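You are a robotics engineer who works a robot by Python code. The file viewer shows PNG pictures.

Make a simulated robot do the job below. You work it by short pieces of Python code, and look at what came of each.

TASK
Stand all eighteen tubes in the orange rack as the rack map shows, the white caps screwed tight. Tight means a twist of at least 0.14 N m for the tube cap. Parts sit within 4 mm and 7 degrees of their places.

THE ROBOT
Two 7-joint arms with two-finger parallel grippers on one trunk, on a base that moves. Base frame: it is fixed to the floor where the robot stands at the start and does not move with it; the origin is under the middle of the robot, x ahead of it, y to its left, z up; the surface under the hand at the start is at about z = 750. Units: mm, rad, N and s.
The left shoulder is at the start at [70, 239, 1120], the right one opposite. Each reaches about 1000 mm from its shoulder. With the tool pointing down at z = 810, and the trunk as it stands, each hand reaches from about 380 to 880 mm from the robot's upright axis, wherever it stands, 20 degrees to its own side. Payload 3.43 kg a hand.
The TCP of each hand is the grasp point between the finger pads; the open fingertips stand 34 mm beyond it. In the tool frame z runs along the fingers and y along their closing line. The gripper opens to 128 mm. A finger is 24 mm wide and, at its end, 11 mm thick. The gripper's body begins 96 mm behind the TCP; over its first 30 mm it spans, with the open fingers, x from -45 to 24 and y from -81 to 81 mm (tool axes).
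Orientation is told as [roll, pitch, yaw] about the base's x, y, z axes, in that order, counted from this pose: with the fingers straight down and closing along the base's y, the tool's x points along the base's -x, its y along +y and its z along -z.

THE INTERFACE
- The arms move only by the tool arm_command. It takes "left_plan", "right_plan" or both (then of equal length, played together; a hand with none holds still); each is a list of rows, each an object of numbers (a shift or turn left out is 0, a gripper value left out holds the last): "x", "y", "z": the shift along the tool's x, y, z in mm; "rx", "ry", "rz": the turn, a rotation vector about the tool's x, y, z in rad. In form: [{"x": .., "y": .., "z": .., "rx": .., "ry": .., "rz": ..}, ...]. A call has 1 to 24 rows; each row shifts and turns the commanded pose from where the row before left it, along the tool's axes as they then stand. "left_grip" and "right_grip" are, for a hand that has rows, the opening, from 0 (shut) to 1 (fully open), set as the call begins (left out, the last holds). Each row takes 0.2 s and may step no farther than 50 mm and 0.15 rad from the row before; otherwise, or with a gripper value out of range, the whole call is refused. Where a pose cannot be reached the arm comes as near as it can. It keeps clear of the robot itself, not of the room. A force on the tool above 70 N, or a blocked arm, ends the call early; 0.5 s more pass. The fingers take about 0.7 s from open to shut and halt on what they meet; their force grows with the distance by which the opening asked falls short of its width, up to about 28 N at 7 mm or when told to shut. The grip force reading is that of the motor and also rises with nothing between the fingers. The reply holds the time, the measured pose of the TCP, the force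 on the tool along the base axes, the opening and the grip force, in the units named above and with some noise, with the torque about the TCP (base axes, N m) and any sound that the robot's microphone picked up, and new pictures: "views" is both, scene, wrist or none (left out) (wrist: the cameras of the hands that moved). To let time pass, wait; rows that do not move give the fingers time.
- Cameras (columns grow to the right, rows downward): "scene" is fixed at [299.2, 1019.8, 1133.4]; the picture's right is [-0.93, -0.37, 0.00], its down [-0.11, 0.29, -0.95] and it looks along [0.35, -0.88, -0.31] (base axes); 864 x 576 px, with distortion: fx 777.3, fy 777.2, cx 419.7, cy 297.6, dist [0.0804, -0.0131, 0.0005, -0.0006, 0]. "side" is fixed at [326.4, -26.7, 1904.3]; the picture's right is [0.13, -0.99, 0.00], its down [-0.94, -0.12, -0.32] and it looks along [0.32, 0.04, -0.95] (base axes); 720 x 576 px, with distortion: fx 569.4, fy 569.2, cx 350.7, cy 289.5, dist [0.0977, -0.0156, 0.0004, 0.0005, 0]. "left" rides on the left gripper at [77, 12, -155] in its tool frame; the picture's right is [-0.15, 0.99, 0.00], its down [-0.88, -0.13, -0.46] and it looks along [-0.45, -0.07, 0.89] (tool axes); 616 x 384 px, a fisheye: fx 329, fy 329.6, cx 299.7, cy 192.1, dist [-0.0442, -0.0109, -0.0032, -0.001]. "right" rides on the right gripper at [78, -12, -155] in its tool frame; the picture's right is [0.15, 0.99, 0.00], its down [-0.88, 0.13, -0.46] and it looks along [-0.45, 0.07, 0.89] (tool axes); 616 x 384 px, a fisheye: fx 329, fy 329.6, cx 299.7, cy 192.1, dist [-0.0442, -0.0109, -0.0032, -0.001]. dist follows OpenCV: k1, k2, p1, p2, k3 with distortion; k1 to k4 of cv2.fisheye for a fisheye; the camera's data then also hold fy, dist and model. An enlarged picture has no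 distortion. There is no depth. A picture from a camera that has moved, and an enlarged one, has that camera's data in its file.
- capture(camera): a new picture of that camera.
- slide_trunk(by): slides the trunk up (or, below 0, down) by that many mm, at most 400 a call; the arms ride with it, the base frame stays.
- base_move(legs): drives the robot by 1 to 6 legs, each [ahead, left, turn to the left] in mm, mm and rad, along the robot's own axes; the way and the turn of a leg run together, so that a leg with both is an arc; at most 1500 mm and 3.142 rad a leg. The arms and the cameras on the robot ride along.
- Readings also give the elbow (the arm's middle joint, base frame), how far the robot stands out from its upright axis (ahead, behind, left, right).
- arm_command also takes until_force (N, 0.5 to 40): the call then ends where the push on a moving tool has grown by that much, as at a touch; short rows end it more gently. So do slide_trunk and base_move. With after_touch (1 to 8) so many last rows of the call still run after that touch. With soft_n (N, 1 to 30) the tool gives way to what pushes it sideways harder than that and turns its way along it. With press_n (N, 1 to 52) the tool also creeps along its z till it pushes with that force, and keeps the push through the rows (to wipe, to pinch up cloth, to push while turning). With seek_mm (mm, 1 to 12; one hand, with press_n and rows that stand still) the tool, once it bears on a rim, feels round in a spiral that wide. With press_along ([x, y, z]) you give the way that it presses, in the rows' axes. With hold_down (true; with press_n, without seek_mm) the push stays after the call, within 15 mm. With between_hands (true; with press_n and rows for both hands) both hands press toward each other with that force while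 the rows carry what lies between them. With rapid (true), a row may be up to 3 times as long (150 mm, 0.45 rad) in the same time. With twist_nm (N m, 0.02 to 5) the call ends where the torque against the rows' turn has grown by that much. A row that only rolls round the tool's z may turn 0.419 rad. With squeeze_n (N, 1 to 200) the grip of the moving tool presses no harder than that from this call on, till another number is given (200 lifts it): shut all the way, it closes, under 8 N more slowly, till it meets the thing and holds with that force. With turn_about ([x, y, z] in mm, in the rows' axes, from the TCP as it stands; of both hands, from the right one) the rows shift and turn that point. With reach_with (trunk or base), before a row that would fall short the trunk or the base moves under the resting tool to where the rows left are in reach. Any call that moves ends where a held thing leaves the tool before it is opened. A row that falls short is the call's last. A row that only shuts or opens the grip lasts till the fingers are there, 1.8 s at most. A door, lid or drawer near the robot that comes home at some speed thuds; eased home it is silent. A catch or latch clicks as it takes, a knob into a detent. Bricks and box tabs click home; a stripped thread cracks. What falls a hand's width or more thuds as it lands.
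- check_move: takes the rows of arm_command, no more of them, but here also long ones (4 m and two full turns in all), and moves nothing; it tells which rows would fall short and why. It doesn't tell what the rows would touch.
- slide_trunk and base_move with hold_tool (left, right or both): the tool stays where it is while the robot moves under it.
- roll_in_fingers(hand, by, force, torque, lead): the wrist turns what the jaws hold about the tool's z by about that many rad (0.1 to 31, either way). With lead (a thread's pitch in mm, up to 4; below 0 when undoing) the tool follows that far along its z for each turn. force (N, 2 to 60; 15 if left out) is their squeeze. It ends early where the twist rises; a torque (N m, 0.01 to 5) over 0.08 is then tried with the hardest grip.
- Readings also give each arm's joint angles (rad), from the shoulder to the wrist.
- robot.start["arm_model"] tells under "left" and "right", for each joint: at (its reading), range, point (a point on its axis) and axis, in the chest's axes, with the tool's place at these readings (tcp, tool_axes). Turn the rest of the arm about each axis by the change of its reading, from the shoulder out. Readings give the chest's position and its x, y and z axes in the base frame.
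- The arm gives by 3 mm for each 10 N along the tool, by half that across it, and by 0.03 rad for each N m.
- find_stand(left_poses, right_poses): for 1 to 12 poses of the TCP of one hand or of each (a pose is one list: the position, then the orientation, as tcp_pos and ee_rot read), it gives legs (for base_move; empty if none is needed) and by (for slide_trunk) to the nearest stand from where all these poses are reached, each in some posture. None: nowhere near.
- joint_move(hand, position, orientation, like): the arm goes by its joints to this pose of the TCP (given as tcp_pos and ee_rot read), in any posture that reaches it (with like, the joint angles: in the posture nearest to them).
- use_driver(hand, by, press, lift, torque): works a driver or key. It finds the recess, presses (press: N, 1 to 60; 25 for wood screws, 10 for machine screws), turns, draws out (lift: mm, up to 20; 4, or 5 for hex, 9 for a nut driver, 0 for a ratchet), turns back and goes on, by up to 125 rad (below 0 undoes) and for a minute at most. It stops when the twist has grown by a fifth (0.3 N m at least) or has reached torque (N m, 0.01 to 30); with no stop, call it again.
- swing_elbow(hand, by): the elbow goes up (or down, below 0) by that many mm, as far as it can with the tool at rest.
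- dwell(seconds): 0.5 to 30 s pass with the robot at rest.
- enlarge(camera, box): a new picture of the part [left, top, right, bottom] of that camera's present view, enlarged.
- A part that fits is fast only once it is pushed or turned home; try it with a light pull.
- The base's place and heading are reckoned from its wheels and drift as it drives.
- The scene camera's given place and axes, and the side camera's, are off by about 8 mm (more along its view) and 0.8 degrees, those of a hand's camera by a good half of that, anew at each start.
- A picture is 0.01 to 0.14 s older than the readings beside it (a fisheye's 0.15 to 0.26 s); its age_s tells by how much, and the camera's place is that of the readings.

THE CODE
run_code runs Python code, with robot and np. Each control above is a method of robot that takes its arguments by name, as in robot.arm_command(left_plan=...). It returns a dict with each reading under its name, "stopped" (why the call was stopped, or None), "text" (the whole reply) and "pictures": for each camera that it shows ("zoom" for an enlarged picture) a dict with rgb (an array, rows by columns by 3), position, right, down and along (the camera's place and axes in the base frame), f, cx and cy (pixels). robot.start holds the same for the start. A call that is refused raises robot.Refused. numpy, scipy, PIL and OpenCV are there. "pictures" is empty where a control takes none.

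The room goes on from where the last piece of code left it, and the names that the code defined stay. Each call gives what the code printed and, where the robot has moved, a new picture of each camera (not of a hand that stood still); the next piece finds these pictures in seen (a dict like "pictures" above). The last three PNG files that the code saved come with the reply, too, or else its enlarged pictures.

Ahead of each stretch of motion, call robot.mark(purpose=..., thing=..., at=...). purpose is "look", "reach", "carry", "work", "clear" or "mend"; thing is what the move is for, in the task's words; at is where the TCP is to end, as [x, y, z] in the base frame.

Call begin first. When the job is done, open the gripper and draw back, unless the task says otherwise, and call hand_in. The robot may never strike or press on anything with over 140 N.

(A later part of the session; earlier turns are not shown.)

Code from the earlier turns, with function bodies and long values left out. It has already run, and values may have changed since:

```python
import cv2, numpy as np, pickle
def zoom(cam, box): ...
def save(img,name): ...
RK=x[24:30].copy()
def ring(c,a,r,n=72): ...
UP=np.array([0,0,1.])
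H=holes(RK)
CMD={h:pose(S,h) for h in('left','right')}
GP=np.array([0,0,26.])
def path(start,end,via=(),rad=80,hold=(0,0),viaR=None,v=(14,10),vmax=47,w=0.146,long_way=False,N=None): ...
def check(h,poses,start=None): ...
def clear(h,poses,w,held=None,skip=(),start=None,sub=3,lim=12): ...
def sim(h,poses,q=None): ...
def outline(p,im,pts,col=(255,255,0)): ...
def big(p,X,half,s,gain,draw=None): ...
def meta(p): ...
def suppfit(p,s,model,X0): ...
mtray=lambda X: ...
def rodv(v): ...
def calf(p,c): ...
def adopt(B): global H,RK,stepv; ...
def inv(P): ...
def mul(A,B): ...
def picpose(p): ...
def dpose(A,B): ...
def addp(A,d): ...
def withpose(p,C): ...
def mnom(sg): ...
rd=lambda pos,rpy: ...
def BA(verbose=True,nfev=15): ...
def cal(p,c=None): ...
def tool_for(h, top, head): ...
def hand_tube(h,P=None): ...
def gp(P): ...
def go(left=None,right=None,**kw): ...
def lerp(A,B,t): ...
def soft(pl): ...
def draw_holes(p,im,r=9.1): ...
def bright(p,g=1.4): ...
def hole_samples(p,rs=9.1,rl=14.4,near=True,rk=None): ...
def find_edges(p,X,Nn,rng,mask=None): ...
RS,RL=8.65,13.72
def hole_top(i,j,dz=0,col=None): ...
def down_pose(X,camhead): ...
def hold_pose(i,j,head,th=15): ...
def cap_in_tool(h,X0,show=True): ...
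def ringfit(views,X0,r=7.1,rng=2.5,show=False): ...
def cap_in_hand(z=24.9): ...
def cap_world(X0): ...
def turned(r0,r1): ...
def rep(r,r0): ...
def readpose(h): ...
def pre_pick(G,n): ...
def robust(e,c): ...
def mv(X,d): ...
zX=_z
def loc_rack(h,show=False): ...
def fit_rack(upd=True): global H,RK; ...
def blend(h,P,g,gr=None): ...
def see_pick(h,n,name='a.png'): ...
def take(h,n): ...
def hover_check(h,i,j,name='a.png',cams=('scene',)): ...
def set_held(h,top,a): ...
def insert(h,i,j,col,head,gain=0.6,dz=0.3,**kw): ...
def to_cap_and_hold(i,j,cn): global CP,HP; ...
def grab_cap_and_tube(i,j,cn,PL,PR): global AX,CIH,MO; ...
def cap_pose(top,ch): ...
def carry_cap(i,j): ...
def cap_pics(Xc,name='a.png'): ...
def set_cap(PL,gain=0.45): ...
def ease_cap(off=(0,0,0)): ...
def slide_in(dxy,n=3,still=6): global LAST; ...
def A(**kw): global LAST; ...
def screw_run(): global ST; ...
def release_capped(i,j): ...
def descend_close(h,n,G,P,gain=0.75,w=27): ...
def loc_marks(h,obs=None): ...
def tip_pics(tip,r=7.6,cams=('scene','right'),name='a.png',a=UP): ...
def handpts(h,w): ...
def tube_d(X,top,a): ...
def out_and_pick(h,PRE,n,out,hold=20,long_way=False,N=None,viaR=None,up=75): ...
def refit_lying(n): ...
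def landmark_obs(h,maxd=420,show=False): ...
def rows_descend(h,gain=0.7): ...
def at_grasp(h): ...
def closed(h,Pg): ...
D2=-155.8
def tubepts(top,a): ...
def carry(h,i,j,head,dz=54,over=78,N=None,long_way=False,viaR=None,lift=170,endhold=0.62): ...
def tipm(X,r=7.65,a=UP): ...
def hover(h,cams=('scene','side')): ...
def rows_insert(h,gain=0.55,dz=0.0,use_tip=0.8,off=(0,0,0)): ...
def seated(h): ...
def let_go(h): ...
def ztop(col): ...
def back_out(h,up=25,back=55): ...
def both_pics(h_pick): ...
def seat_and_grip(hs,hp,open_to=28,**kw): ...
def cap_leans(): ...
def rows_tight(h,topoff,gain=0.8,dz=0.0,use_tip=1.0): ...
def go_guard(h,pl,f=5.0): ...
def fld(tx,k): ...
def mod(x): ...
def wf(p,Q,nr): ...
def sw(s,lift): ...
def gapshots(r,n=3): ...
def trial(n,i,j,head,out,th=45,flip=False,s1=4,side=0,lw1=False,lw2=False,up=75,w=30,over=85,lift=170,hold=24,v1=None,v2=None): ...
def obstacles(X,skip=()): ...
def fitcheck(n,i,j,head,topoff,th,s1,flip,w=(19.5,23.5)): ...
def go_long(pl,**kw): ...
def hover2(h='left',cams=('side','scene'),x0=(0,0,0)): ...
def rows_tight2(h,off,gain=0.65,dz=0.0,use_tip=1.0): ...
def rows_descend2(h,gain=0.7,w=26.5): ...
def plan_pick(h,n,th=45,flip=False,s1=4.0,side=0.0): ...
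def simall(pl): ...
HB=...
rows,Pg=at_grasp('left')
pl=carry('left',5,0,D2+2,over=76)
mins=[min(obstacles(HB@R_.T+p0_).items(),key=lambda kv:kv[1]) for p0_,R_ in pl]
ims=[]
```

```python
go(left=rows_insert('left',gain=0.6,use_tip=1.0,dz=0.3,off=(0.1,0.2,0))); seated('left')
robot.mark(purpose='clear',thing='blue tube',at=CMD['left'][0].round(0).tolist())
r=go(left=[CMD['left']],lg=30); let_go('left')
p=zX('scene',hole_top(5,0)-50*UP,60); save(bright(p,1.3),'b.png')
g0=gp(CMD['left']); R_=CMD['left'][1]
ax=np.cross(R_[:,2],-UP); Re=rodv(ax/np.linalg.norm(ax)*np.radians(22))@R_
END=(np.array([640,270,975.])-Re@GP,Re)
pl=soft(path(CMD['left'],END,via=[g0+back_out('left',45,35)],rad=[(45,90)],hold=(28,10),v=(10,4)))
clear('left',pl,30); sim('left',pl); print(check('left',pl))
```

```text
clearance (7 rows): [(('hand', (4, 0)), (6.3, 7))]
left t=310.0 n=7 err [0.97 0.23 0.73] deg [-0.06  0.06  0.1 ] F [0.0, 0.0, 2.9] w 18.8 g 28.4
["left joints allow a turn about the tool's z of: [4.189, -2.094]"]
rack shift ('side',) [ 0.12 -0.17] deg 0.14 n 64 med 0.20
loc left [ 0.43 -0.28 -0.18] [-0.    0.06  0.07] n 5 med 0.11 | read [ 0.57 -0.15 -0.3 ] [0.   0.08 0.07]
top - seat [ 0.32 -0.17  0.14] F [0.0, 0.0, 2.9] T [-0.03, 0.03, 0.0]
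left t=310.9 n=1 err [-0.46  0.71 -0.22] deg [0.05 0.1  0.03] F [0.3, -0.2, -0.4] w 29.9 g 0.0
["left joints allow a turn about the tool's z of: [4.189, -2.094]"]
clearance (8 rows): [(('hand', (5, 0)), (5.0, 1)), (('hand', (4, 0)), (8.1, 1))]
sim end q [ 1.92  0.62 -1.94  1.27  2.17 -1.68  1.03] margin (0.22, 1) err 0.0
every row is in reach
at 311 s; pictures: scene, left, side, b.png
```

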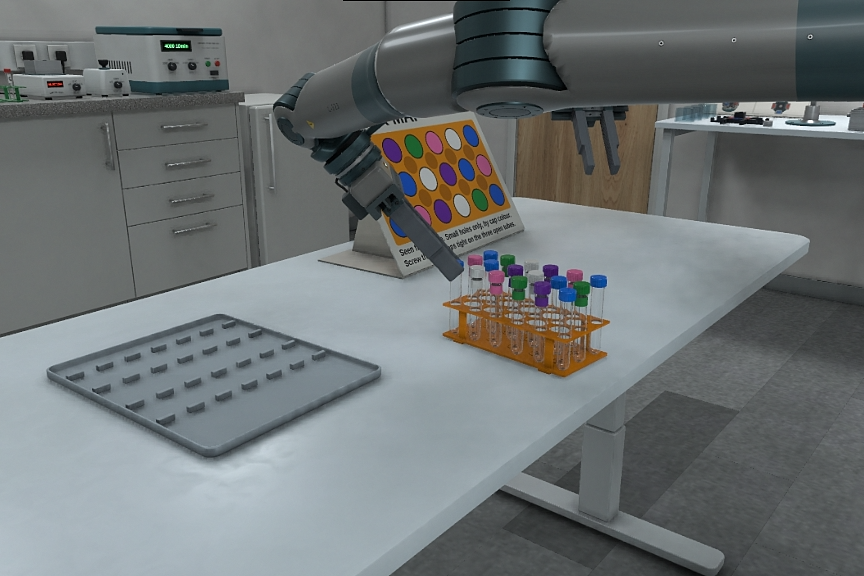

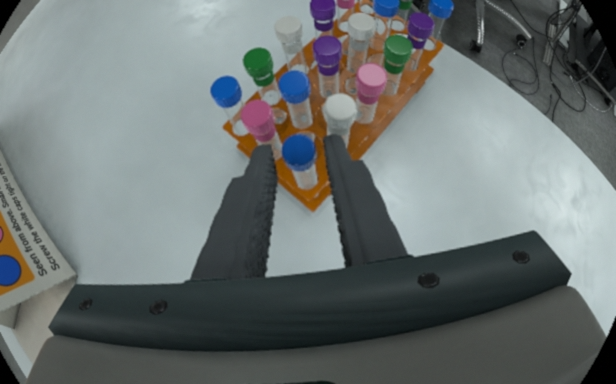

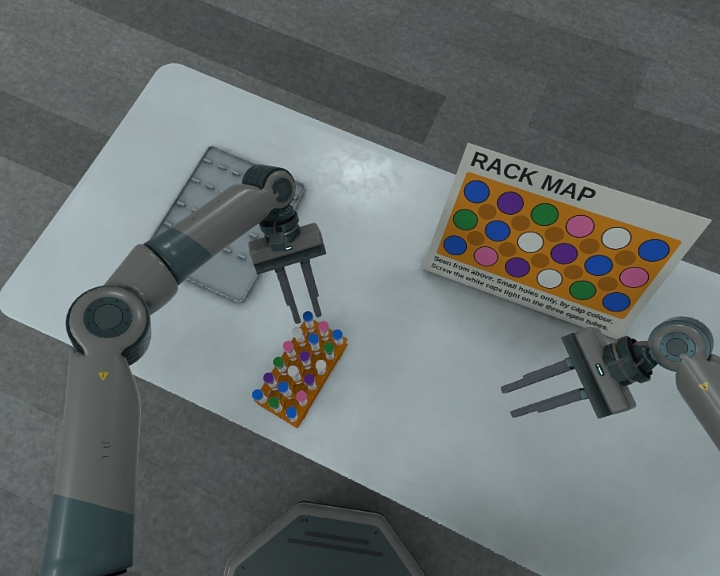

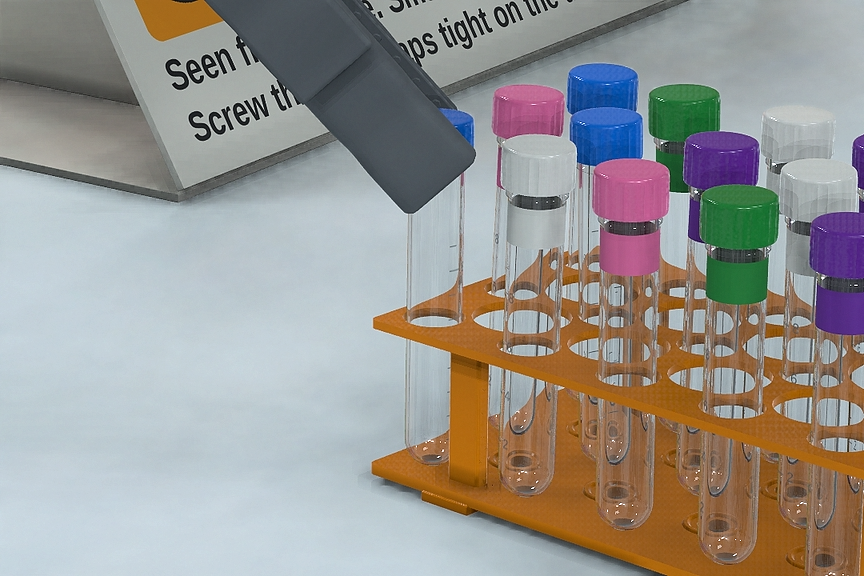

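```python
worst=min(min(v for k,v in obstacles(handpts('left',w_)@CMD['left'][1].T+CMD['left'][0]).items() if k!=(5,0)) for w_ in range(30,129,4)); print('least room while opening',worst)
robot.mark(purpose='clear',thing='orange rack',at=END[0].round(0).tolist())
if worst>4: go(left=pl,right=[CMD['right']],lg=128,rg=128)
else:
    go(left=pl[:3]); go(left=pl[3:],right=[CMD['right']],lg=128,rg=128)
fit_rack(); cl=cap_leans(); print(len(cl),'max lean offset',max(np.linalg.norm(x) for x in cl.values()))
p=zX('scene',np.r_[RK[:2],805],85); save(bright(p,1.25),'b.png')
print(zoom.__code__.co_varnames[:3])
q=robot.enlarge(camera='side',box=[410,130,720,345])['pictures']['zoom']; save(q['rgb'],'map.png')
```

```text
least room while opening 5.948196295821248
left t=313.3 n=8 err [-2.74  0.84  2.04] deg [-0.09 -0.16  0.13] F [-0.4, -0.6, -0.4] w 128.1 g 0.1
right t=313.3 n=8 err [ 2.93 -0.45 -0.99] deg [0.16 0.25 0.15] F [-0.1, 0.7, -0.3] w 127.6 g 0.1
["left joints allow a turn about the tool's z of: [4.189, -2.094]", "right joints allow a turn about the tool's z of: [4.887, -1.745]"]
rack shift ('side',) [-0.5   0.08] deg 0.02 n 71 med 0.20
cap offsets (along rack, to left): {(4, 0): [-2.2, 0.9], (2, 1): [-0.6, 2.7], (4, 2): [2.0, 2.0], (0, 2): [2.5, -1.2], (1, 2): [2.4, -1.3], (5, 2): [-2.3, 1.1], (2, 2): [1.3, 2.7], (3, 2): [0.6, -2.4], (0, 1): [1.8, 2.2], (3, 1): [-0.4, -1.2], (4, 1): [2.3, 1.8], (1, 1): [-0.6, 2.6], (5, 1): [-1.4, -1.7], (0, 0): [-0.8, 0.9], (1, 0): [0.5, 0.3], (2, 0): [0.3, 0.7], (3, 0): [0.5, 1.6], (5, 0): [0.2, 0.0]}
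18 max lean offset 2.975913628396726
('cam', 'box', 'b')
at 313 s; pictures: scene, right, left, side, leans.png, b.png, map.png
```

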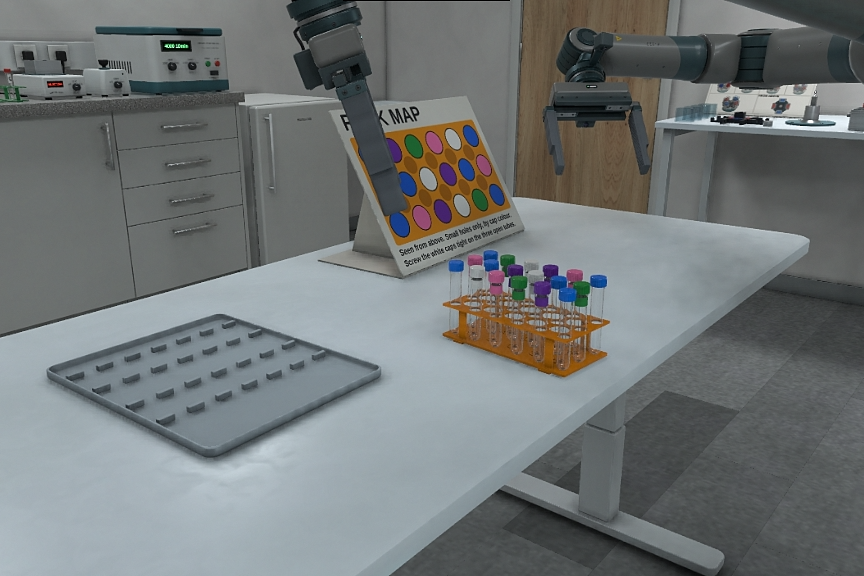

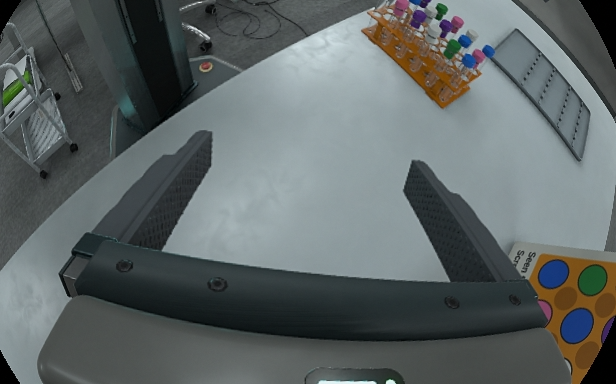

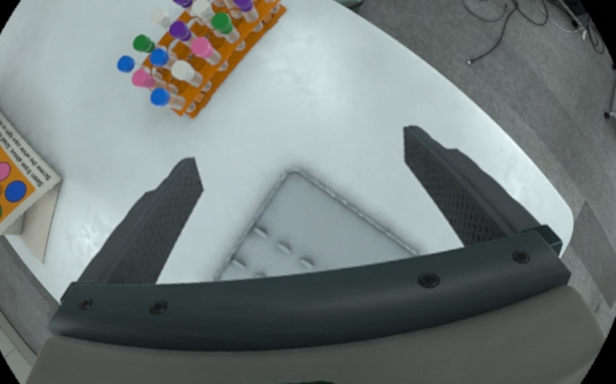

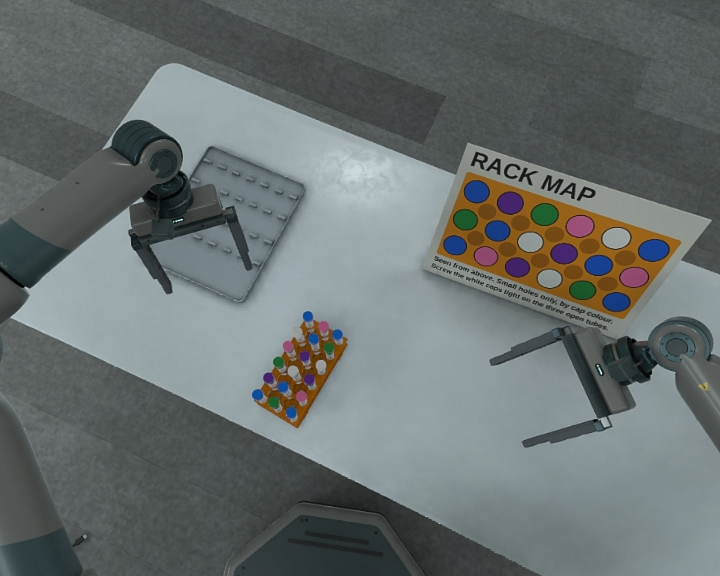

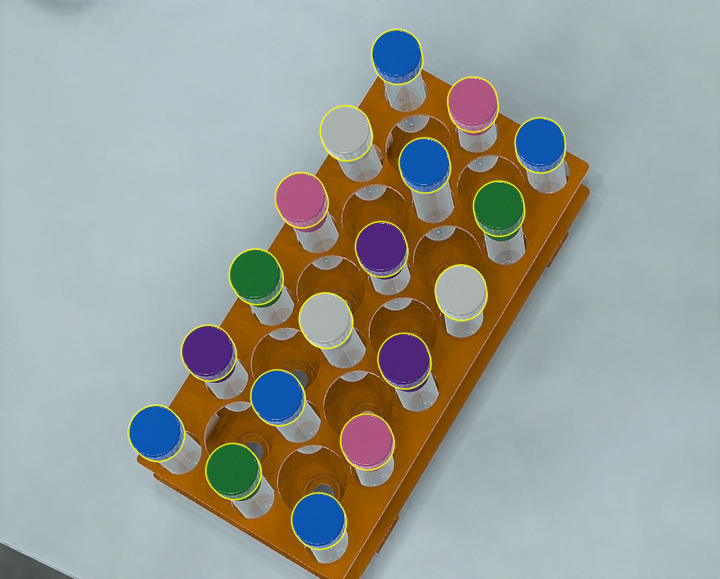

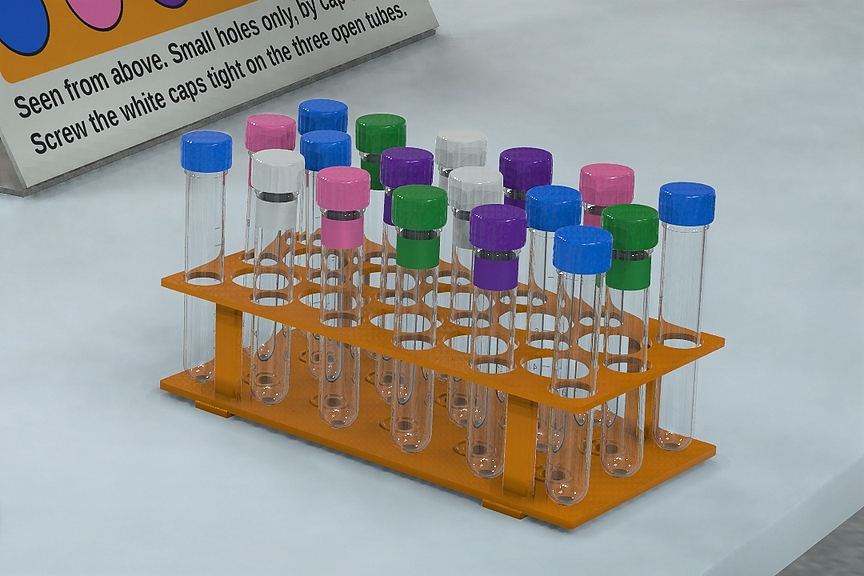

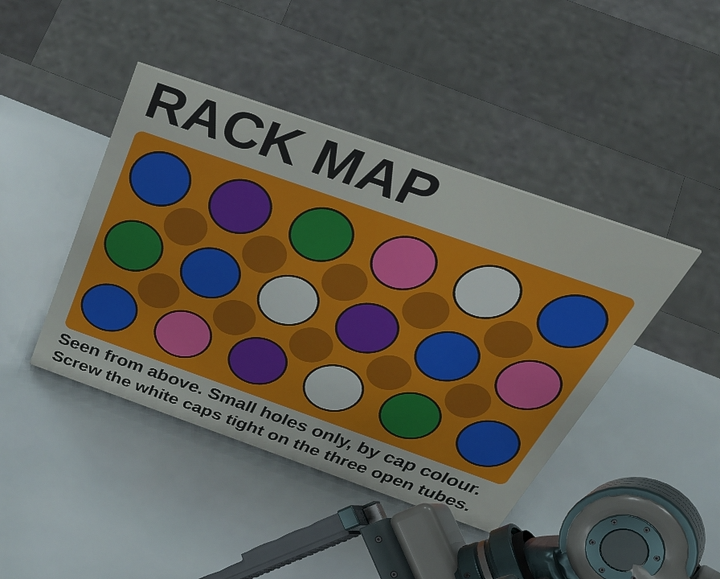

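Request:
hand_in()

```text
Handed in.
```

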